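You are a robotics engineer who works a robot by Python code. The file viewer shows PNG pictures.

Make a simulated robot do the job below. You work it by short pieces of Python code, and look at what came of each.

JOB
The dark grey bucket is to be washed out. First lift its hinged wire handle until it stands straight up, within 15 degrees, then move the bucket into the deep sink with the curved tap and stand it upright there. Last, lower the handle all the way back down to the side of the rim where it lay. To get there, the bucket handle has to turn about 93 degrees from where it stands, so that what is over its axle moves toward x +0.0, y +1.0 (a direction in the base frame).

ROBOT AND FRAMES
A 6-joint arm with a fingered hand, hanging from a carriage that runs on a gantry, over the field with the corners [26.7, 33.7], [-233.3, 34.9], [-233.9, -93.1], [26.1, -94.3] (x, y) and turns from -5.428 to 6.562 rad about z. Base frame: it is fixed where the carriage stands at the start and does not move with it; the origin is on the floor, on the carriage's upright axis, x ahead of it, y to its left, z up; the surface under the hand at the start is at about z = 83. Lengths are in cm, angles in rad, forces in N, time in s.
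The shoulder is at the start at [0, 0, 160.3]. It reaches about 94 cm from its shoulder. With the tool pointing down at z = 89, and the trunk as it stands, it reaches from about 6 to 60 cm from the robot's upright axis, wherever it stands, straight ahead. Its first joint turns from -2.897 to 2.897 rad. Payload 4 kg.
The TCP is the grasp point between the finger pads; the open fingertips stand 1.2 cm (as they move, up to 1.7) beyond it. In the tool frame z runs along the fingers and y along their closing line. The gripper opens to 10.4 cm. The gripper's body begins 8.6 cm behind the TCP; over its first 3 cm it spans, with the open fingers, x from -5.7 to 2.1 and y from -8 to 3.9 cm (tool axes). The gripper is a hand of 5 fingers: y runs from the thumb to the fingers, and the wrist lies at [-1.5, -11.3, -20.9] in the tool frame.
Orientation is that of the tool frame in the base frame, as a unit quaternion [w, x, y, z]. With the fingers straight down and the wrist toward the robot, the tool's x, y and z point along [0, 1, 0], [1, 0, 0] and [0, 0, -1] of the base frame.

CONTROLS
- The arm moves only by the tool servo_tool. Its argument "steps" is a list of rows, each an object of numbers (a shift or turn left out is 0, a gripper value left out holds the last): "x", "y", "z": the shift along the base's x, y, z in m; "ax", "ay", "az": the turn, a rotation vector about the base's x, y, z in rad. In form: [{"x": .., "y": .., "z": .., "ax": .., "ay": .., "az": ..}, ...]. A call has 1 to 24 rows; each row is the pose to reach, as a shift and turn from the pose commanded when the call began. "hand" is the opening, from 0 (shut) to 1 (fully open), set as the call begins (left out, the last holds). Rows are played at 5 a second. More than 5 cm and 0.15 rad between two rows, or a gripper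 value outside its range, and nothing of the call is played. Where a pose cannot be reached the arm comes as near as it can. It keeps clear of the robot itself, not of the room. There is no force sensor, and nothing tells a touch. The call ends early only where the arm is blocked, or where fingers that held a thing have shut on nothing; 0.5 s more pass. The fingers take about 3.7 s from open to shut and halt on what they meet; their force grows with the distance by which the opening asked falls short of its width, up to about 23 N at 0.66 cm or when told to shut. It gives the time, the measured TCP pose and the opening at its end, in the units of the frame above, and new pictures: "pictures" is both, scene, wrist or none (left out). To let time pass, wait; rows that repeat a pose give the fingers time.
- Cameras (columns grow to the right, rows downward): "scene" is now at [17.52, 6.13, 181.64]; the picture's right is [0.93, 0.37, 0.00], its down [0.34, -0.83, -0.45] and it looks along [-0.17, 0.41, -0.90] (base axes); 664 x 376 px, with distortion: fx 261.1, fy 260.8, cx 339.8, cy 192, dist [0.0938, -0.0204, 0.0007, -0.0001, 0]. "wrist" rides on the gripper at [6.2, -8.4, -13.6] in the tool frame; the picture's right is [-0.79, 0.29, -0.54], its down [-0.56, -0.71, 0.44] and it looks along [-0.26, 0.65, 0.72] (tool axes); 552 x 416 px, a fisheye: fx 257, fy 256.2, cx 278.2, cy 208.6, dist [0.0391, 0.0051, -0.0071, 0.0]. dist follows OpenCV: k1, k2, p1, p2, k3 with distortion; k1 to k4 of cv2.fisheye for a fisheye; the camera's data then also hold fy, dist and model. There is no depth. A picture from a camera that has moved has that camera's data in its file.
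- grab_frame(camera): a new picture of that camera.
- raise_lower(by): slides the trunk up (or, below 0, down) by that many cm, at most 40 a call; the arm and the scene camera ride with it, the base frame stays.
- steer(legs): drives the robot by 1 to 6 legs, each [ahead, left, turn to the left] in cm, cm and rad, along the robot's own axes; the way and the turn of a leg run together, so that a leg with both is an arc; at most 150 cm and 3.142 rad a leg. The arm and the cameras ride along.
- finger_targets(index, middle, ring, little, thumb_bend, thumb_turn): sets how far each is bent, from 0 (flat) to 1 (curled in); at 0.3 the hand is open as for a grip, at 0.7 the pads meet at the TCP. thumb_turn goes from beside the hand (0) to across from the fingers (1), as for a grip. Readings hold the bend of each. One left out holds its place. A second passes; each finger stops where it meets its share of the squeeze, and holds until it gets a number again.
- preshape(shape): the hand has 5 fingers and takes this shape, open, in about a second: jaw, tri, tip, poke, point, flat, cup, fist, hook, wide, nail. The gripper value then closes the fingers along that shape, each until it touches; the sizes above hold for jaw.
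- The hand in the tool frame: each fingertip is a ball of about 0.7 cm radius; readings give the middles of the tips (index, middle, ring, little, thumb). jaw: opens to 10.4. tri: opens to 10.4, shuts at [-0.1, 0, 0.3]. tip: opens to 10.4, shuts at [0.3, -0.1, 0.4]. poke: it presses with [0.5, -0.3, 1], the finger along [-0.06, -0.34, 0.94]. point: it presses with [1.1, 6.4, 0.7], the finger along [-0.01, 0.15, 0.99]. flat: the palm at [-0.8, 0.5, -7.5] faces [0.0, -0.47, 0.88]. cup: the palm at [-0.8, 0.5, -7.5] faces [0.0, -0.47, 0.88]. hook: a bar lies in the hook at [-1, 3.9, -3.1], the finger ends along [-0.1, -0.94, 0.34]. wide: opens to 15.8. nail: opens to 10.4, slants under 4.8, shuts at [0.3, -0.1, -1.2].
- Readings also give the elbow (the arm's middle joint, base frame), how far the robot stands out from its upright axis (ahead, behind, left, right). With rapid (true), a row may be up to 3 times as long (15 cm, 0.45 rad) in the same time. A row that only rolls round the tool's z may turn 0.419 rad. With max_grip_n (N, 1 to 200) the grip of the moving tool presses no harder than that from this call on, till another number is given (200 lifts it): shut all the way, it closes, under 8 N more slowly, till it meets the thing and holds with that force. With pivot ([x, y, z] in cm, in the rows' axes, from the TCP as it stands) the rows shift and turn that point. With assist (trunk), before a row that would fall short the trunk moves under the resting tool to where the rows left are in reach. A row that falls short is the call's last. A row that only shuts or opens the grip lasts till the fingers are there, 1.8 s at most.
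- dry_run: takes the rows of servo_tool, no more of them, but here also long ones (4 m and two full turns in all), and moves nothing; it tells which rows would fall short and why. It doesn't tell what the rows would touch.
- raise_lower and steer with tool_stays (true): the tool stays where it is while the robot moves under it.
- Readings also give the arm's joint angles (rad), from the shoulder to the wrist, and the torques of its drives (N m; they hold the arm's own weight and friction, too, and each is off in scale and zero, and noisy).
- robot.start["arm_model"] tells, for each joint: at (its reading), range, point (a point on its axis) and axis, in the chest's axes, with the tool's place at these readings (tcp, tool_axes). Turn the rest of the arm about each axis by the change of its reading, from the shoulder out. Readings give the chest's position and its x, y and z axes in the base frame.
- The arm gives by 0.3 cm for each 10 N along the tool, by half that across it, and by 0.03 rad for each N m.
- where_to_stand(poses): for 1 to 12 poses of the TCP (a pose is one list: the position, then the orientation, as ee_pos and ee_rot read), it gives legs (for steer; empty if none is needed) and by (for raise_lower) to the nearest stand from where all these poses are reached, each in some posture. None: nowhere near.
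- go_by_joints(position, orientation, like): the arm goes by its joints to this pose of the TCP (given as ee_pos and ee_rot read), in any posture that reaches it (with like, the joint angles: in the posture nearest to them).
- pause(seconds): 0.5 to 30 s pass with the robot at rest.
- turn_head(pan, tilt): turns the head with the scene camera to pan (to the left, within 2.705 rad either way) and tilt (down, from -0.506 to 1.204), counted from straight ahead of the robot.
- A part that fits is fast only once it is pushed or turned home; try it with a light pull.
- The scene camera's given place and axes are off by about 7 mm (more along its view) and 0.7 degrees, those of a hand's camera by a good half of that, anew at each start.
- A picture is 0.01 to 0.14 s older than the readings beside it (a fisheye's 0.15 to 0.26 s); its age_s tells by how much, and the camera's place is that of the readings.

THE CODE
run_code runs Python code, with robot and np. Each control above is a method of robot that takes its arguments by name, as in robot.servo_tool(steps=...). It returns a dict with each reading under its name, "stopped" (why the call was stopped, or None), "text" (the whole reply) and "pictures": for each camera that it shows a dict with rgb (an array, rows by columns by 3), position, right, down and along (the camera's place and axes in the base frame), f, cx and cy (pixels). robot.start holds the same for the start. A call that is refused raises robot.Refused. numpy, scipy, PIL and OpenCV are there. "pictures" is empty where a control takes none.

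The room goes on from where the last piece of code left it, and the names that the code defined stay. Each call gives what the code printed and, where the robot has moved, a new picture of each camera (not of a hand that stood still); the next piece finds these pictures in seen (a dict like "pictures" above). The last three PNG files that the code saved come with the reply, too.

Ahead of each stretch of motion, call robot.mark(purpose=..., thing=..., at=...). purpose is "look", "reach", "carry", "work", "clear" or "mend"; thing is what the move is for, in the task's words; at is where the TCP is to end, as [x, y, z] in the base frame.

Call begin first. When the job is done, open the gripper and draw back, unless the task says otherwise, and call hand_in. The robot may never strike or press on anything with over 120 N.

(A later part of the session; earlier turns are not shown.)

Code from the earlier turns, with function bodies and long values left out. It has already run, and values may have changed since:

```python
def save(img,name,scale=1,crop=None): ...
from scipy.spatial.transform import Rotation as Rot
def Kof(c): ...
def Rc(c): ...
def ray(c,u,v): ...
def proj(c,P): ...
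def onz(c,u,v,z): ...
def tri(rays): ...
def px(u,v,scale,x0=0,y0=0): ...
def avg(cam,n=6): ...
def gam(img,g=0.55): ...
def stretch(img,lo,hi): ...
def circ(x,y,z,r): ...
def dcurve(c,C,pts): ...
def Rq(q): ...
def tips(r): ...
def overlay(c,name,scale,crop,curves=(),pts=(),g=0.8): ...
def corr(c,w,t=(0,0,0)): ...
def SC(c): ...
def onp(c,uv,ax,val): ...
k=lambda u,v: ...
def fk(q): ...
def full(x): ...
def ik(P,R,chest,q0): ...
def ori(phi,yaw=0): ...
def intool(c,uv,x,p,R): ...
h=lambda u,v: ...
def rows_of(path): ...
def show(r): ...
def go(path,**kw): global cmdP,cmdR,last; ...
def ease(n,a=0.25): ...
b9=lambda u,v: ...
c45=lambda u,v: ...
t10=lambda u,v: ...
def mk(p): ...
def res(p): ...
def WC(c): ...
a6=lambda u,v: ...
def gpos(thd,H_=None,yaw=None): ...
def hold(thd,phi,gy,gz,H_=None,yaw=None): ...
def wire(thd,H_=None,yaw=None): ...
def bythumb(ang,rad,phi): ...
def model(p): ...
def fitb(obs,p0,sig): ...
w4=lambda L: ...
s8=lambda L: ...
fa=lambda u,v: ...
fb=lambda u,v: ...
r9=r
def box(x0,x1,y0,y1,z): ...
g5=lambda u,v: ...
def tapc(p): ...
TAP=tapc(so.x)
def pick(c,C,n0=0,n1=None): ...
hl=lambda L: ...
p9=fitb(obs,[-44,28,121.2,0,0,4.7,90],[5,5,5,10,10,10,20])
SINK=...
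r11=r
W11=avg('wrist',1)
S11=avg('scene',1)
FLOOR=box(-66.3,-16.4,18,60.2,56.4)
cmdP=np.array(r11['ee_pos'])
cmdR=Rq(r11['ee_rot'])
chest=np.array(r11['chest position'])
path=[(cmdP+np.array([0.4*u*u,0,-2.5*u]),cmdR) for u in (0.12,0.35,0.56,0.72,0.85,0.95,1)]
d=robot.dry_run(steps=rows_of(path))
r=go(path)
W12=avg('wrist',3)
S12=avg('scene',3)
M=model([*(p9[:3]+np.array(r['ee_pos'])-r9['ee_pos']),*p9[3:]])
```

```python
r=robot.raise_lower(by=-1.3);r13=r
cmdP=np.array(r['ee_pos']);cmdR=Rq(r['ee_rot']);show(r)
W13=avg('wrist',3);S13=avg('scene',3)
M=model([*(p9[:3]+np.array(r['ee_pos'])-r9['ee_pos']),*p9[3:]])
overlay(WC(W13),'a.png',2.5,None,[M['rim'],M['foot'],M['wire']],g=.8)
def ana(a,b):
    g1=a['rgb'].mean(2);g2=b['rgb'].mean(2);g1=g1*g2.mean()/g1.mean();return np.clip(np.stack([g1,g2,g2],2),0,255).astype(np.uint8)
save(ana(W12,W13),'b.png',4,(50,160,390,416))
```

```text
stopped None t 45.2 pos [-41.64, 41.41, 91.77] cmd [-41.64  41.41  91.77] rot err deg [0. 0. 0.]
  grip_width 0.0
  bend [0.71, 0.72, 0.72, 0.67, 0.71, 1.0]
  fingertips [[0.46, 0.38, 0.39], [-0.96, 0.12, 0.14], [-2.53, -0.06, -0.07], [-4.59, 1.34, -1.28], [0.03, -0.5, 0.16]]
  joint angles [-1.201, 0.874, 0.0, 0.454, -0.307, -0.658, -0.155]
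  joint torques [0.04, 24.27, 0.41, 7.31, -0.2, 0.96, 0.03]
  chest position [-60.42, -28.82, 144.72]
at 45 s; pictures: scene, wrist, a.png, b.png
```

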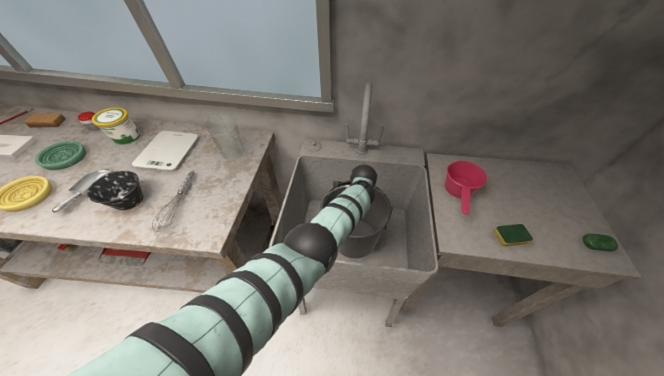

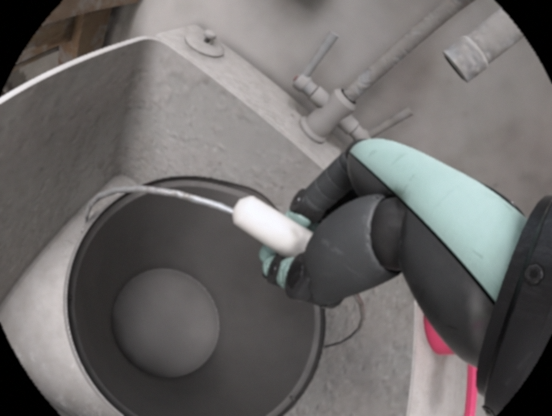

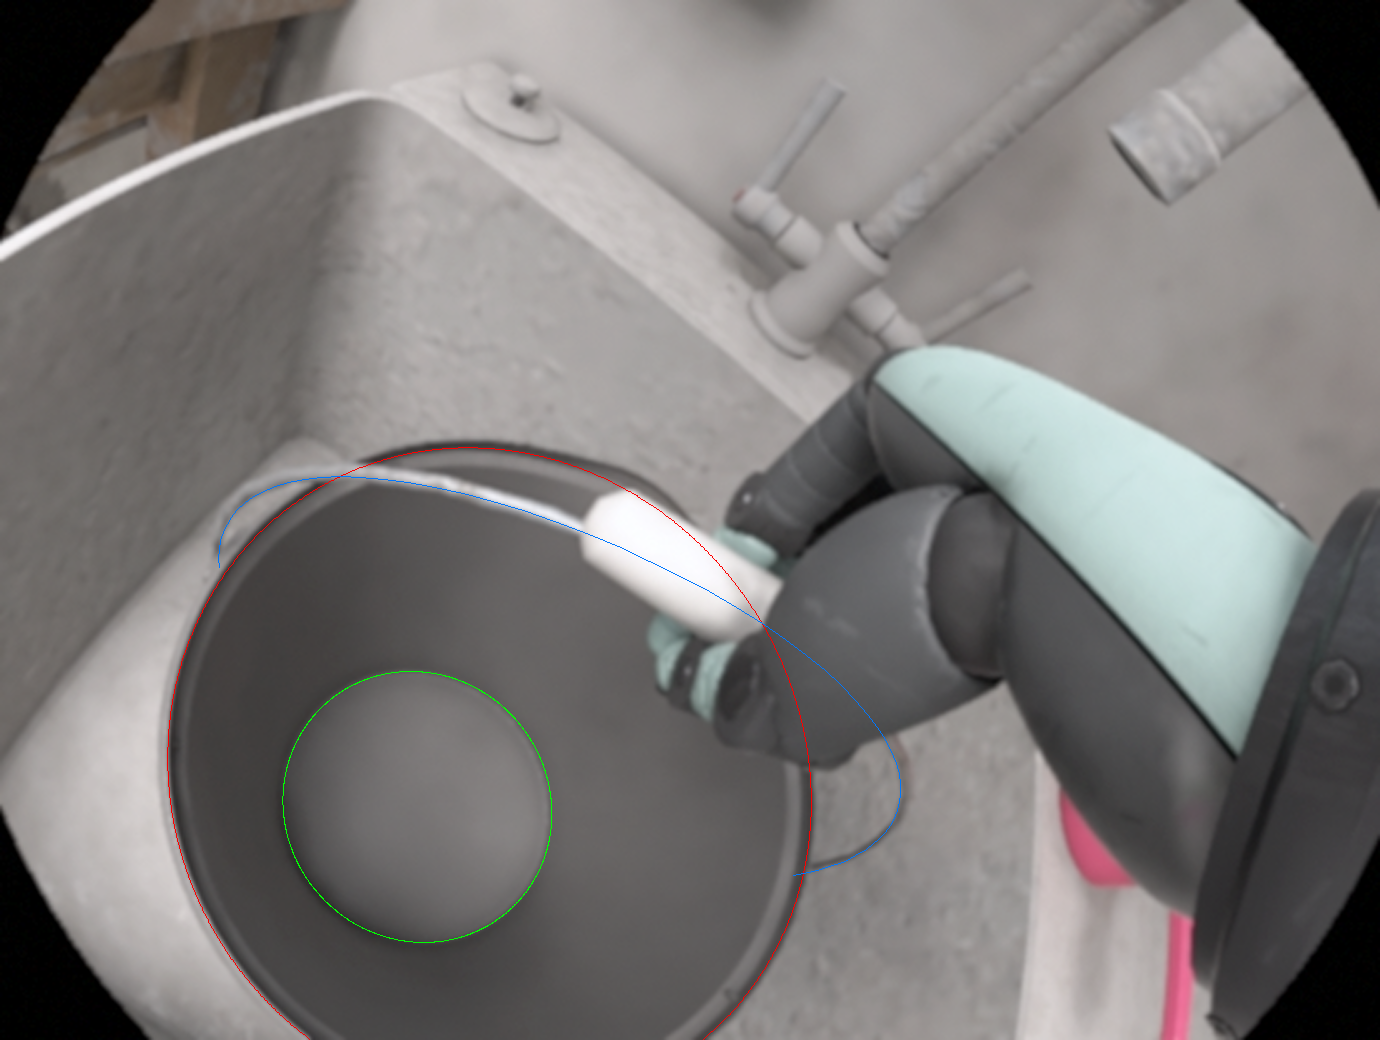

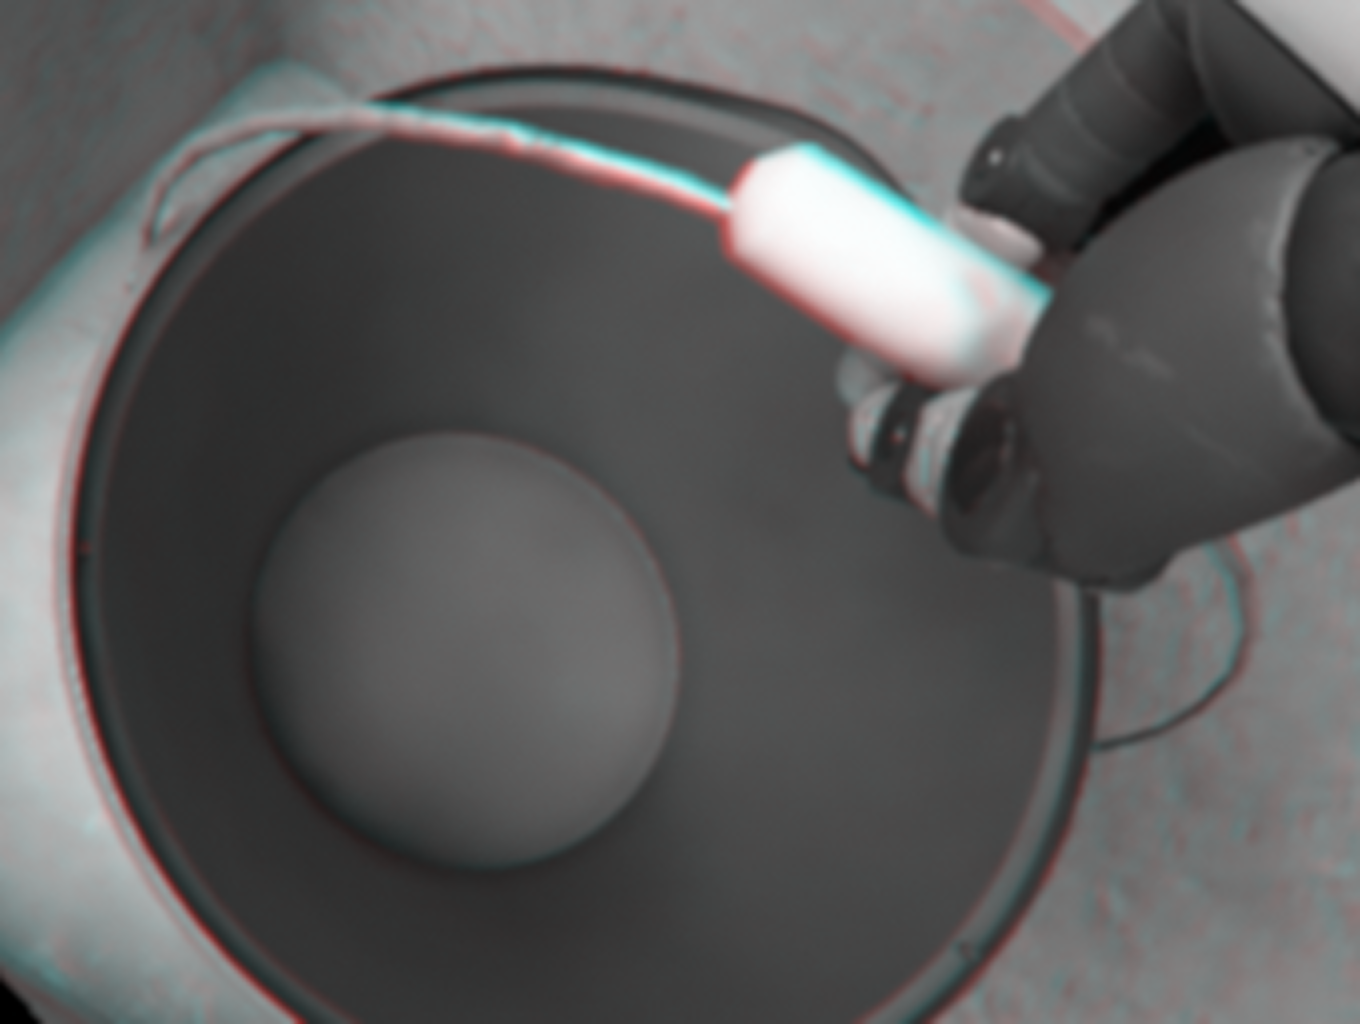

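```python
cw,cs=WC(W13),SC(S13)
obs=[(cw,'rim',hl([(400,451),(470,443),(540,452),(260,529),(197,620),(170,740),(190,880),(246,975),(318,1035),(716,1030),(778,940),(809,830)]),1.5),
(cw,'foot',hl([(280,802),(326,703),(416,668),(506,708),(549,808),(510,908),(416,944),(320,902)]),2),
(cw,'wire',hl([(575,524),(500,497),(420,478),(340,469),(260,486),(219,540),(908,790),(885,836),(822,865)]),1),(cw,'A',h(613,523),1.5)]
p13=fitb(obs,[-41.2,41.3,79.6,0,0,3.8,92],[5,5,5,10,10,10,20])
p13=fitb(obs,[-41.2,41.3,79.6,0,0,3.8,92],[5,5,5,.3,.3,10,20])
M=model(p13);g13=cmdR.inv().apply(M['G']-cmdP);print('foot',M['foot'].mean(0),'grip in tool',g13)
overlay(cs,'b.png',8,(300,160,410,275),[M['rim'],M['foot'],M['wire']],g=.7)
print(cmdR.as_matrix())
```

```text
fit [-41.07  41.34  79.58   0.25  -1.37   3.79  91.98] rms 0.48
fit [-41.08  41.35  79.58   0.06  -1.14   3.79  91.76] rms 0.8
foot [-40.59  41.41  55.2 ] grip in tool [-0.32  0.43 -2.46]
[[-1.   -0.04  0.03]
 [-0.04  1.    0.04]
 [-0.03  0.04 -1.  ]]
at 45 s; pictures: b.png
```

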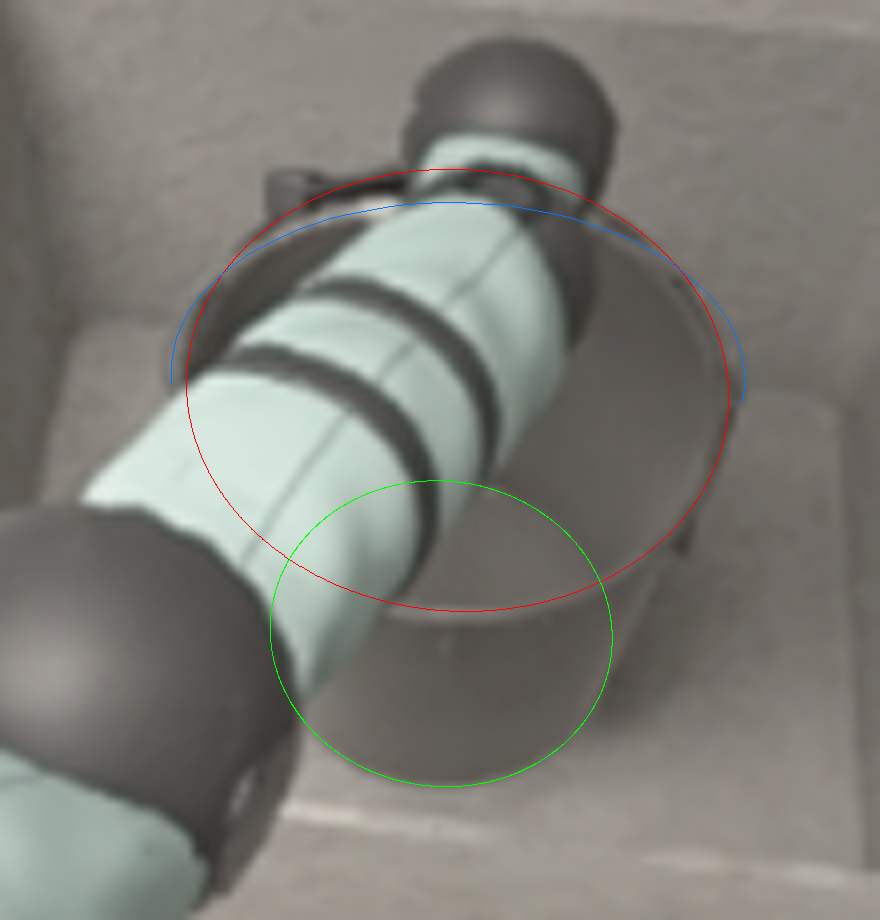

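```python
from scipy.spatial.transform import Slerp
H=np.array([-40.95,41.3,79.55]);YAW=3.8
path=[]
for u in ease(17,.3):
    thd=np.interp(u,[0,.08,1],[92,91,25])
    phi=np.interp(u,[0,.6,1],[88,68,69])
    R=Slerp([0,1],Rot.concatenate([ori(phi,YAW)*ori(88,YAW).inv()*cmdR,ori(phi,YAW)]))(min(1,u*2.5))
    gt=np.array([np.interp(u,[0,.5],[-.7,-.1]),np.interp(u,[0,.15],[.43,2.0]),np.interp(u,[0,.15,1],[-2.45,-1.9,-2.2])])
    path.append((gpos(thd)-R.apply(gt),R))
print(np.array([p_[0] for p_ in path]))
fin=(np.array([-40,28.5,80.5]),ori(72,YAW))
d=robot.dry_run(steps=rows_of(path+[fin]));print(d['text'])
if d['text'].startswith('every row'):
    robot.mark(purpose='work',thing='bucket handle',at=path[-1][0].tolist())
    r=go(path,hand=0.3);r14=r
    W14=avg('wrist',3);S14=avg('scene',3)
    M=model([*H,0,0,YAW,25])
    overlay(WC(W14),'a.png',2.5,None,[M['rim'],M['foot'],M['wire'],SINK],tips(r),g=.8)
    overlay(SC(S14),'b.png',8,(290,170,410,290),[M['rim'],M['foot'],M['wire']],g=.7)
```

```text
[[-41.59  41.35  91.77]
 [-41.55  41.04  91.84]
 [-41.48  40.52  91.95]
 [-41.33  39.01  92.05]
 [-41.15  37.55  91.87]
 [-40.96  36.16  91.47]
 [-40.77  34.81  90.92]
 [-40.58  33.53  90.22]
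 [-40.45  32.32  89.38]
 [-40.38  31.16  88.43]
 [-40.3   30.    87.39]
 [-40.23  28.96  86.23]
 [-40.18  28.14  85.12]
 [-40.14  27.57  84.21]
 [-40.11  27.21  83.54]
 [-40.1   27.01  83.12]
 [-40.1   26.94  82.98]]
every row is in reach
fingertips at the last pose, as now bent (base frame): [[-40.6, 28.8, 80.0], [-39.0, 28.5, 80.1], [-37.4, 28.4, 80.3], [-35.5, 29.5, 81.8], [-40.0, 28.0, 80.0]]
stopped None t 49.4 pos [-40.07, 26.79, 82.67] cmd [-40.1   26.94  82.98] rot err deg [0.22 0.2  0.2 ]
  grip_width 3.18
  bend [0.59, 0.58, 0.58, 0.58, 0.58, 1.0]
  fingertips [[0.73, 2.16, 0.35], [-0.98, 2.29, 0.39], [-2.82, 2.26, -0.04], [-4.7, 2.35, -1.2], [0.05, -2.45, 0.31]]
  joint angles [-0.916, 0.316, 0.0, 0.976, -0.644, -0.339, -0.194]
  joint torques [1.12, 15.4, 0.12, 7.05, -0.43, 1.23, -0.05]
  chest position [-60.42, -28.83, 144.72]
at 49 s; pictures: scene, wrist, a.png, b.png
```

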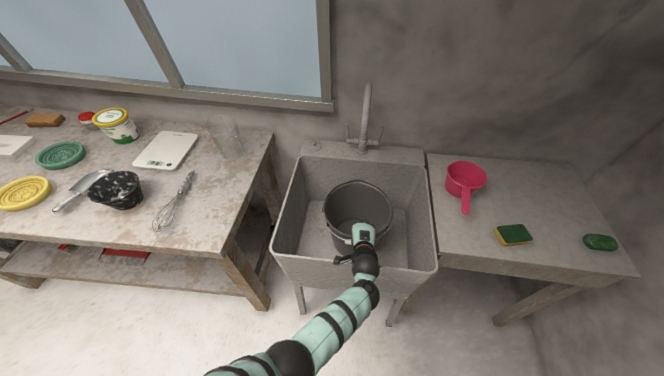

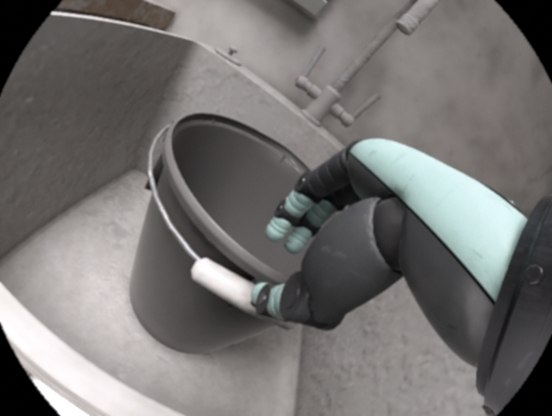

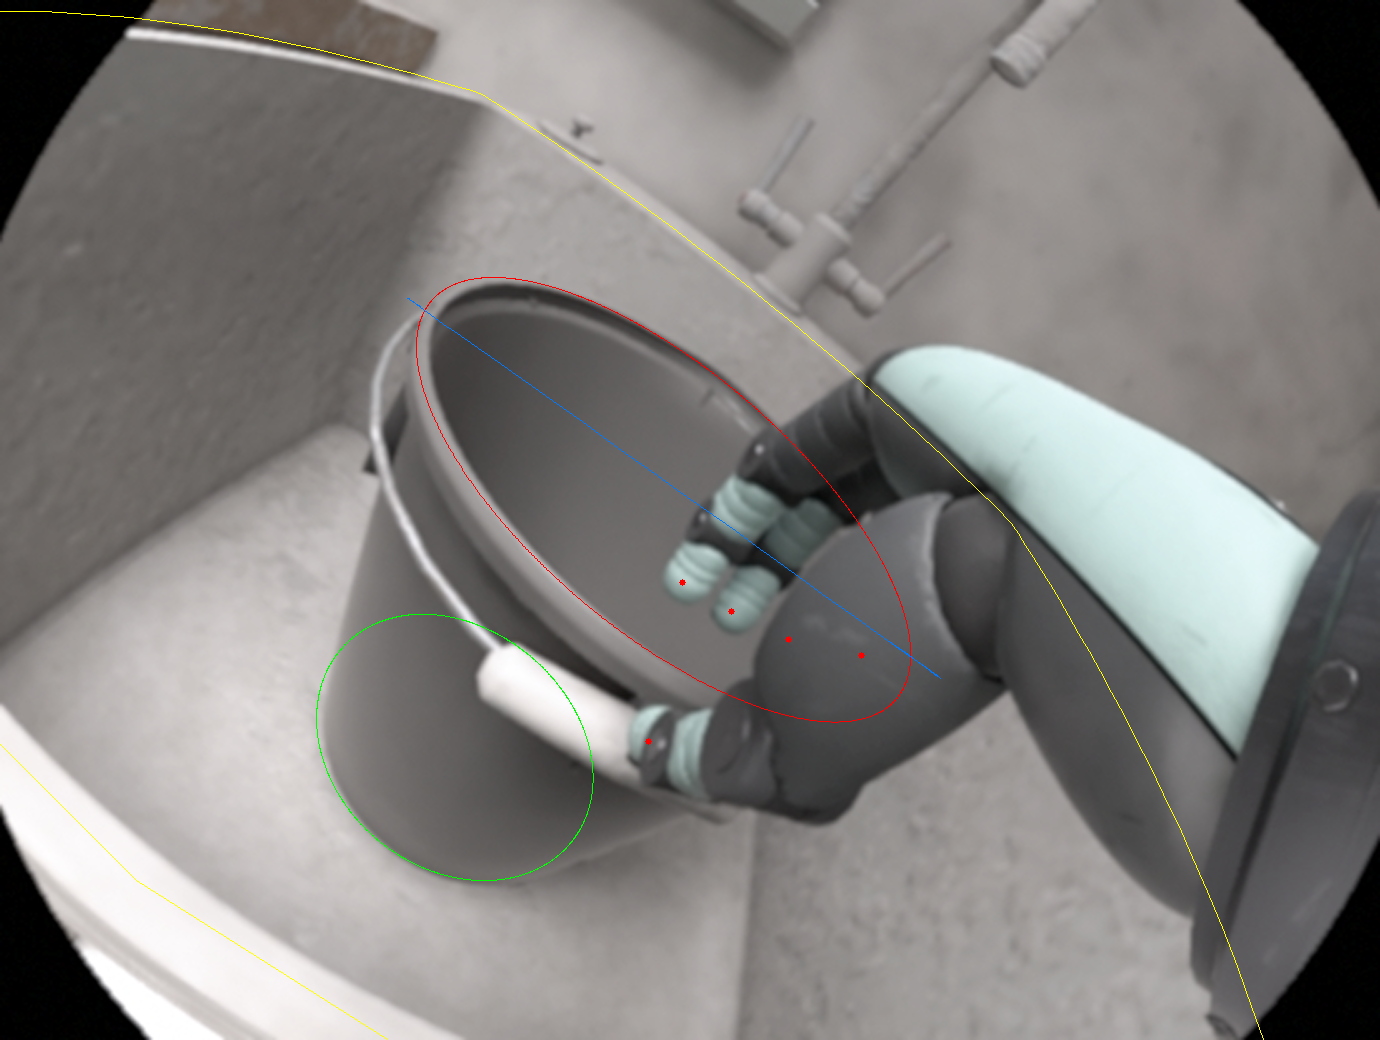

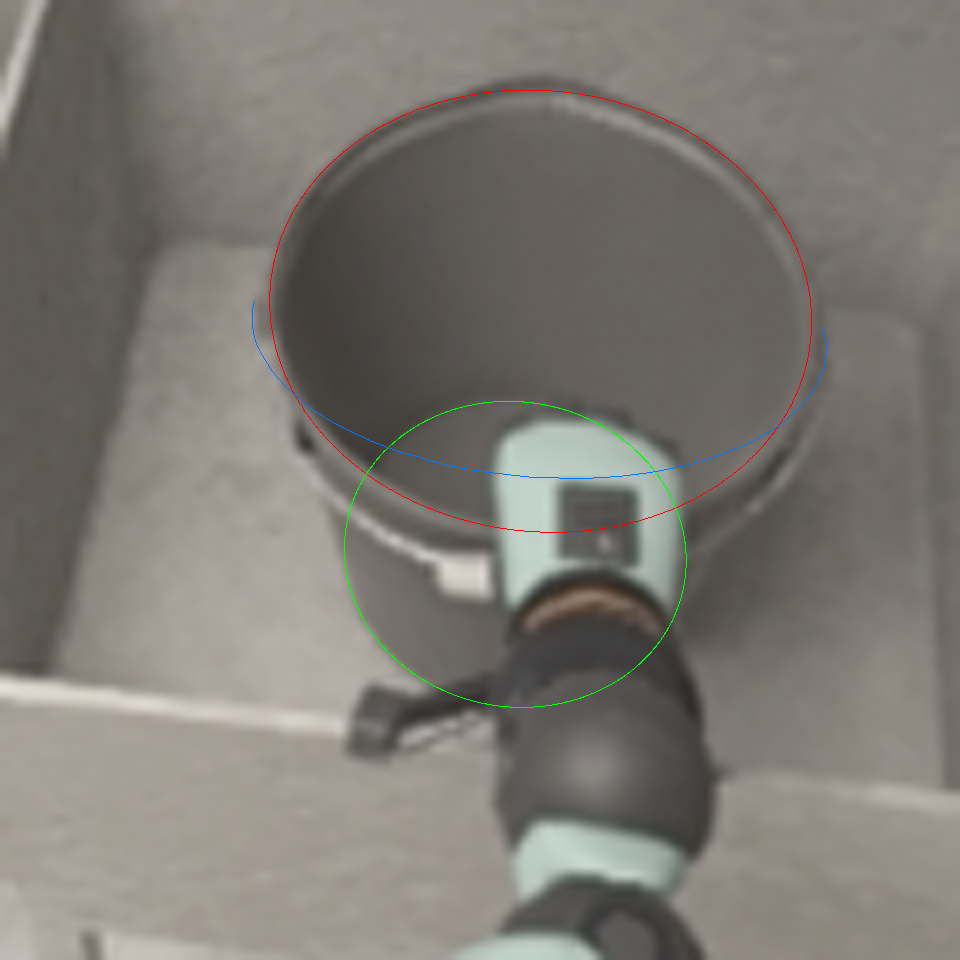

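```python
cw,cs=WC(W14),SC(S14);e8=lambda L:[px(u,v,8,290,170) for u,v in L]
obs=[(cw,'rim',hl([(500,281),(580,298),(650,331),(765,422),(422,345),(440,440),(490,530),(570,610),(660,672),(715,697)]),1.5),
(cw,'foot',hl([(324,720),(340,795),(390,852),(470,882),(530,874)]),1.5),
(cw,'wire',hl([(492,642),(460,605),(420,552),(388,485),(376,415),(385,360),(412,323)]),1),(cw,'A',h(502,671),1.5),
(cs,'wire',e8([(430,563),(370,528),(330,495),(755,507)]),.7),(cs,'A',e8([(440,573)])[0],.7)]
p14=fitb(obs,[*H,0,0,3.8,0],[5,5,5,10,10,10,30])
M=model([*p14[:6],-3])
overlay(cw,'a.png',5,(115,100,330,365),[M['rim'],M['foot'],M['wire']],g=.8)
print(tips(r14))
```

```text
fit [-40.5   41.15  79.38   0.68   0.03   3.84  -0.78] rms 0.83
[[-40.95  28.87  83.13]
 [-39.25  29.13  83.13]
 [-37.4   29.07  83.52]
 [-35.5   28.87  84.62]
 [-39.97  24.62  81.49]]
at 49 s; pictures: a.png
```

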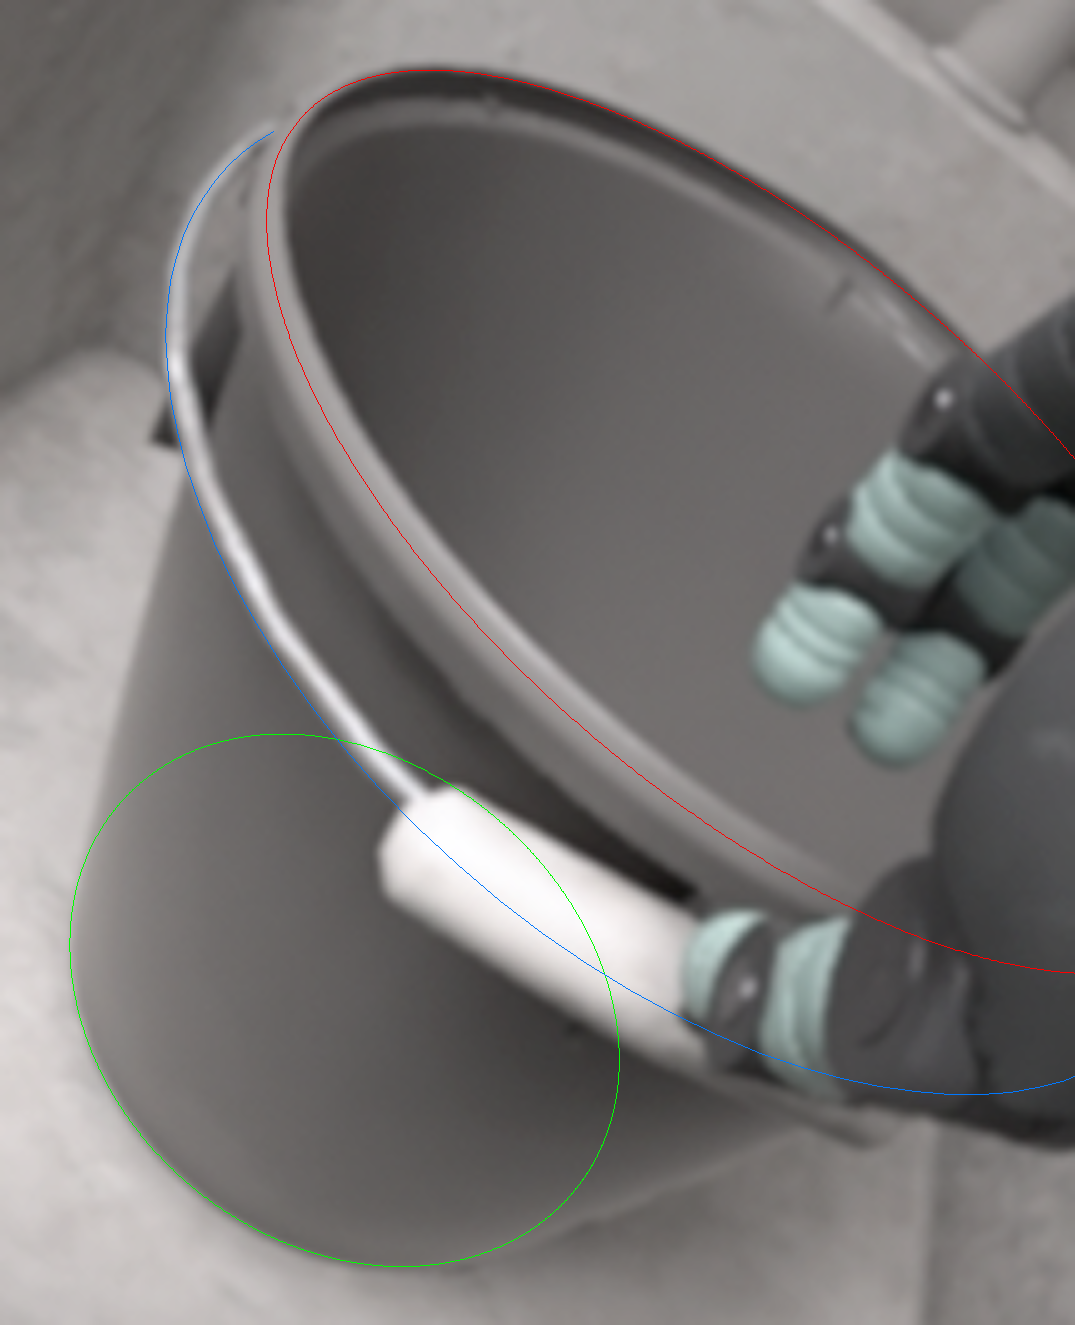

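```python
P1=cmdP+np.array([0,-5,19])
path=[(cmdP+(P1-cmdP)*np.array([u,u*u,u]),cmdR) for u in ease(10,.35)]
d=robot.dry_run(steps=rows_of(path));print(d['text'])
if d['text'].startswith('every row'):
    robot.mark(purpose='clear',thing='bucket handle',at=P1.tolist())
    r=go(path,hand=1.0);r15=r
    W15=avg('wrist',3);S15=avg('scene',4)
    M=model([*p14[:3],0,0,p14[5],-3])
    overlay(WC(W15),'a.png',5,(90,190,330,416),[M['rim'],M['foot'],M['wire']],g=.8)
    save(gam(S15['rgb'],.7),'b.png',8,(290,160,410,280))
```

```text
every row is in reach
fingertips at the last pose, as now bent (base frame): [[-41.0, 23.9, 102.1], [-39.3, 24.1, 102.1], [-37.5, 24.1, 102.5], [-35.4, 23.9, 103.7], [-40.0, 19.6, 100.5]]
stopped None t 51.9 pos [-40.02, 21.62, 101.7] cmd [-40.1   21.94 101.98] rot err deg [-0.13 -0.04  0.16]
  grip_width 10.26
  bend [0.31, 0.3, 0.3, 0.33, 0.3, 0.97]
  fingertips [[1.05, 5.53, 0.41], [-1.0, 5.85, 0.36], [-3.12, 5.84, 0.01], [-5.37, 5.24, -1.71], [0.06, -6.03, 0.2]]
  joint angles [-0.777, 0.239, 0.0, 1.761, -1.164, -0.794, 0.468]
  joint torques [0.75, 14.06, 0.17, 6.7, 0.85, 1.26, 0.05]
  chest position [-60.43, -28.82, 144.72]
at 52 s; pictures: scene, wrist, a.png, b.png
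```

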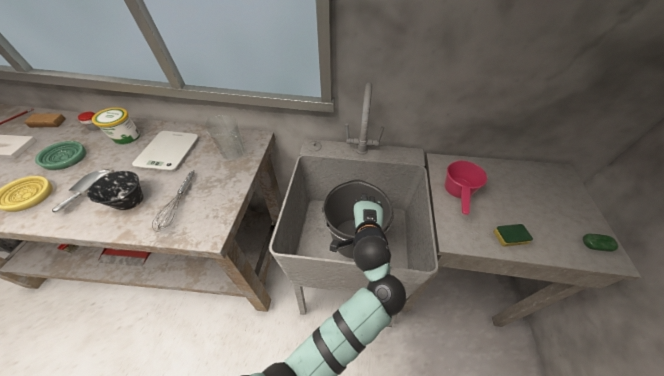

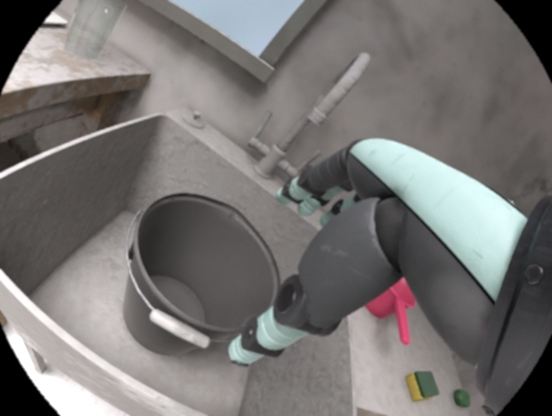

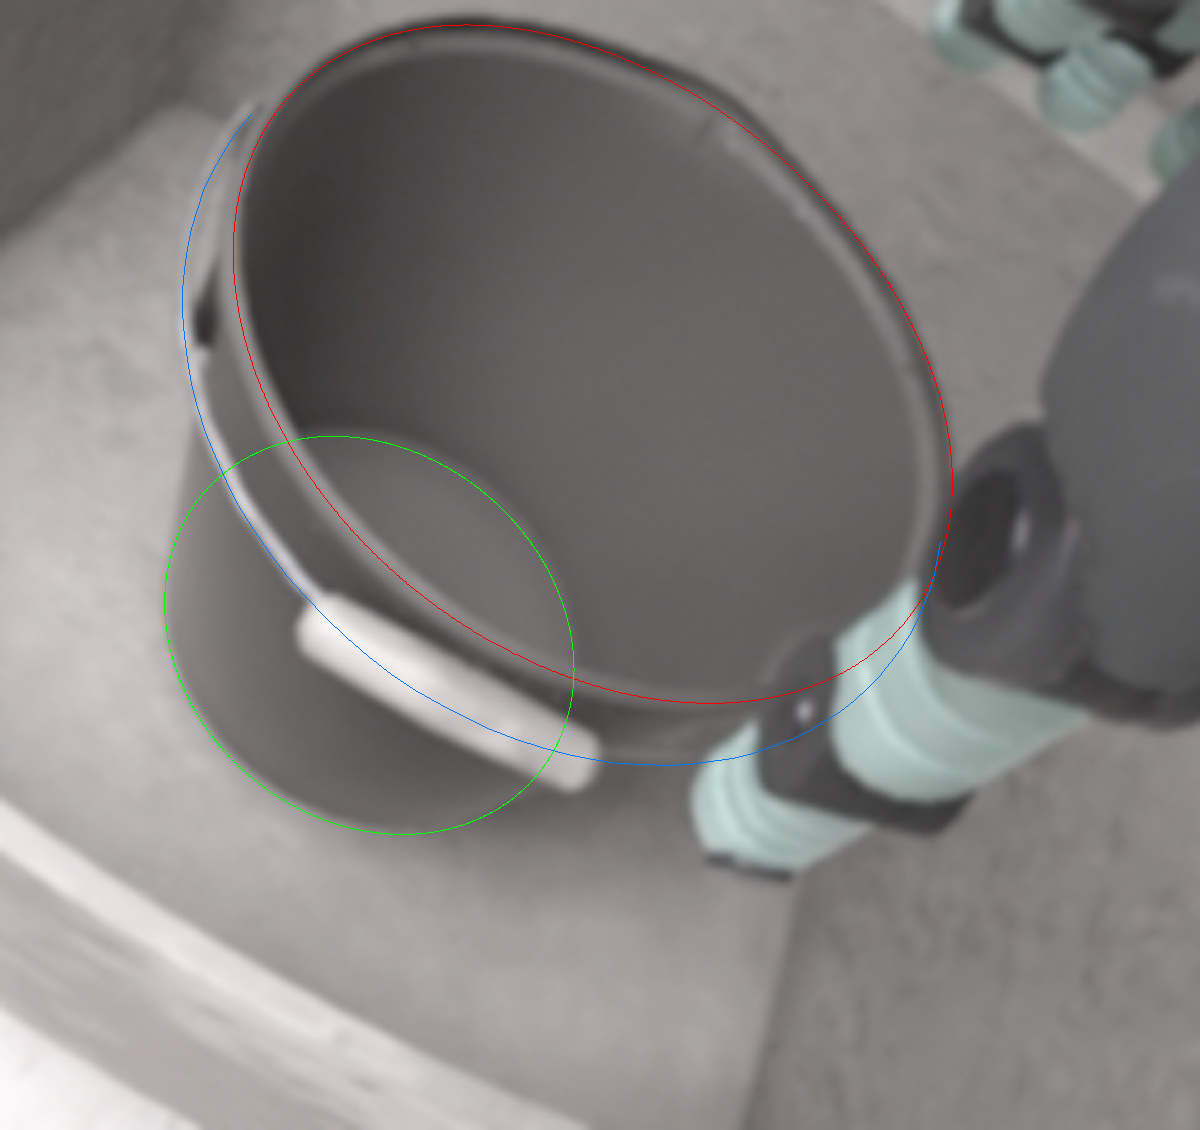

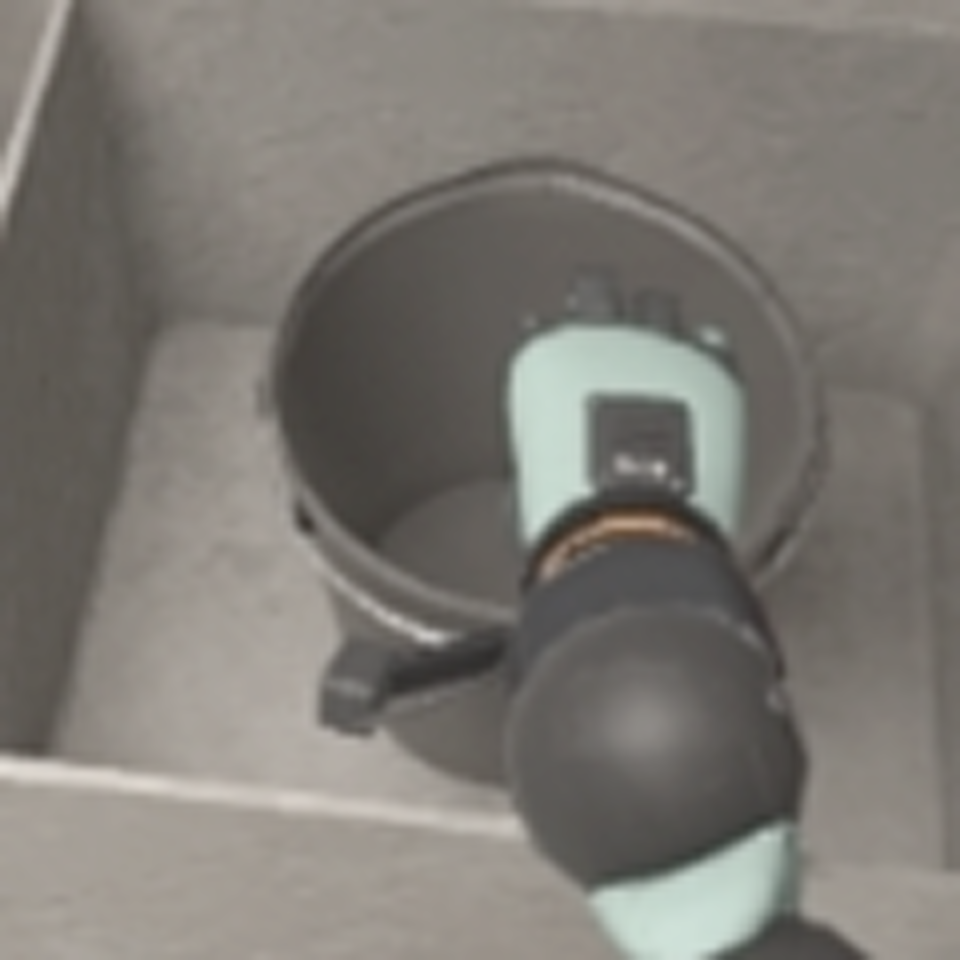

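Request:
hand_in()

```text
Handed in.
```

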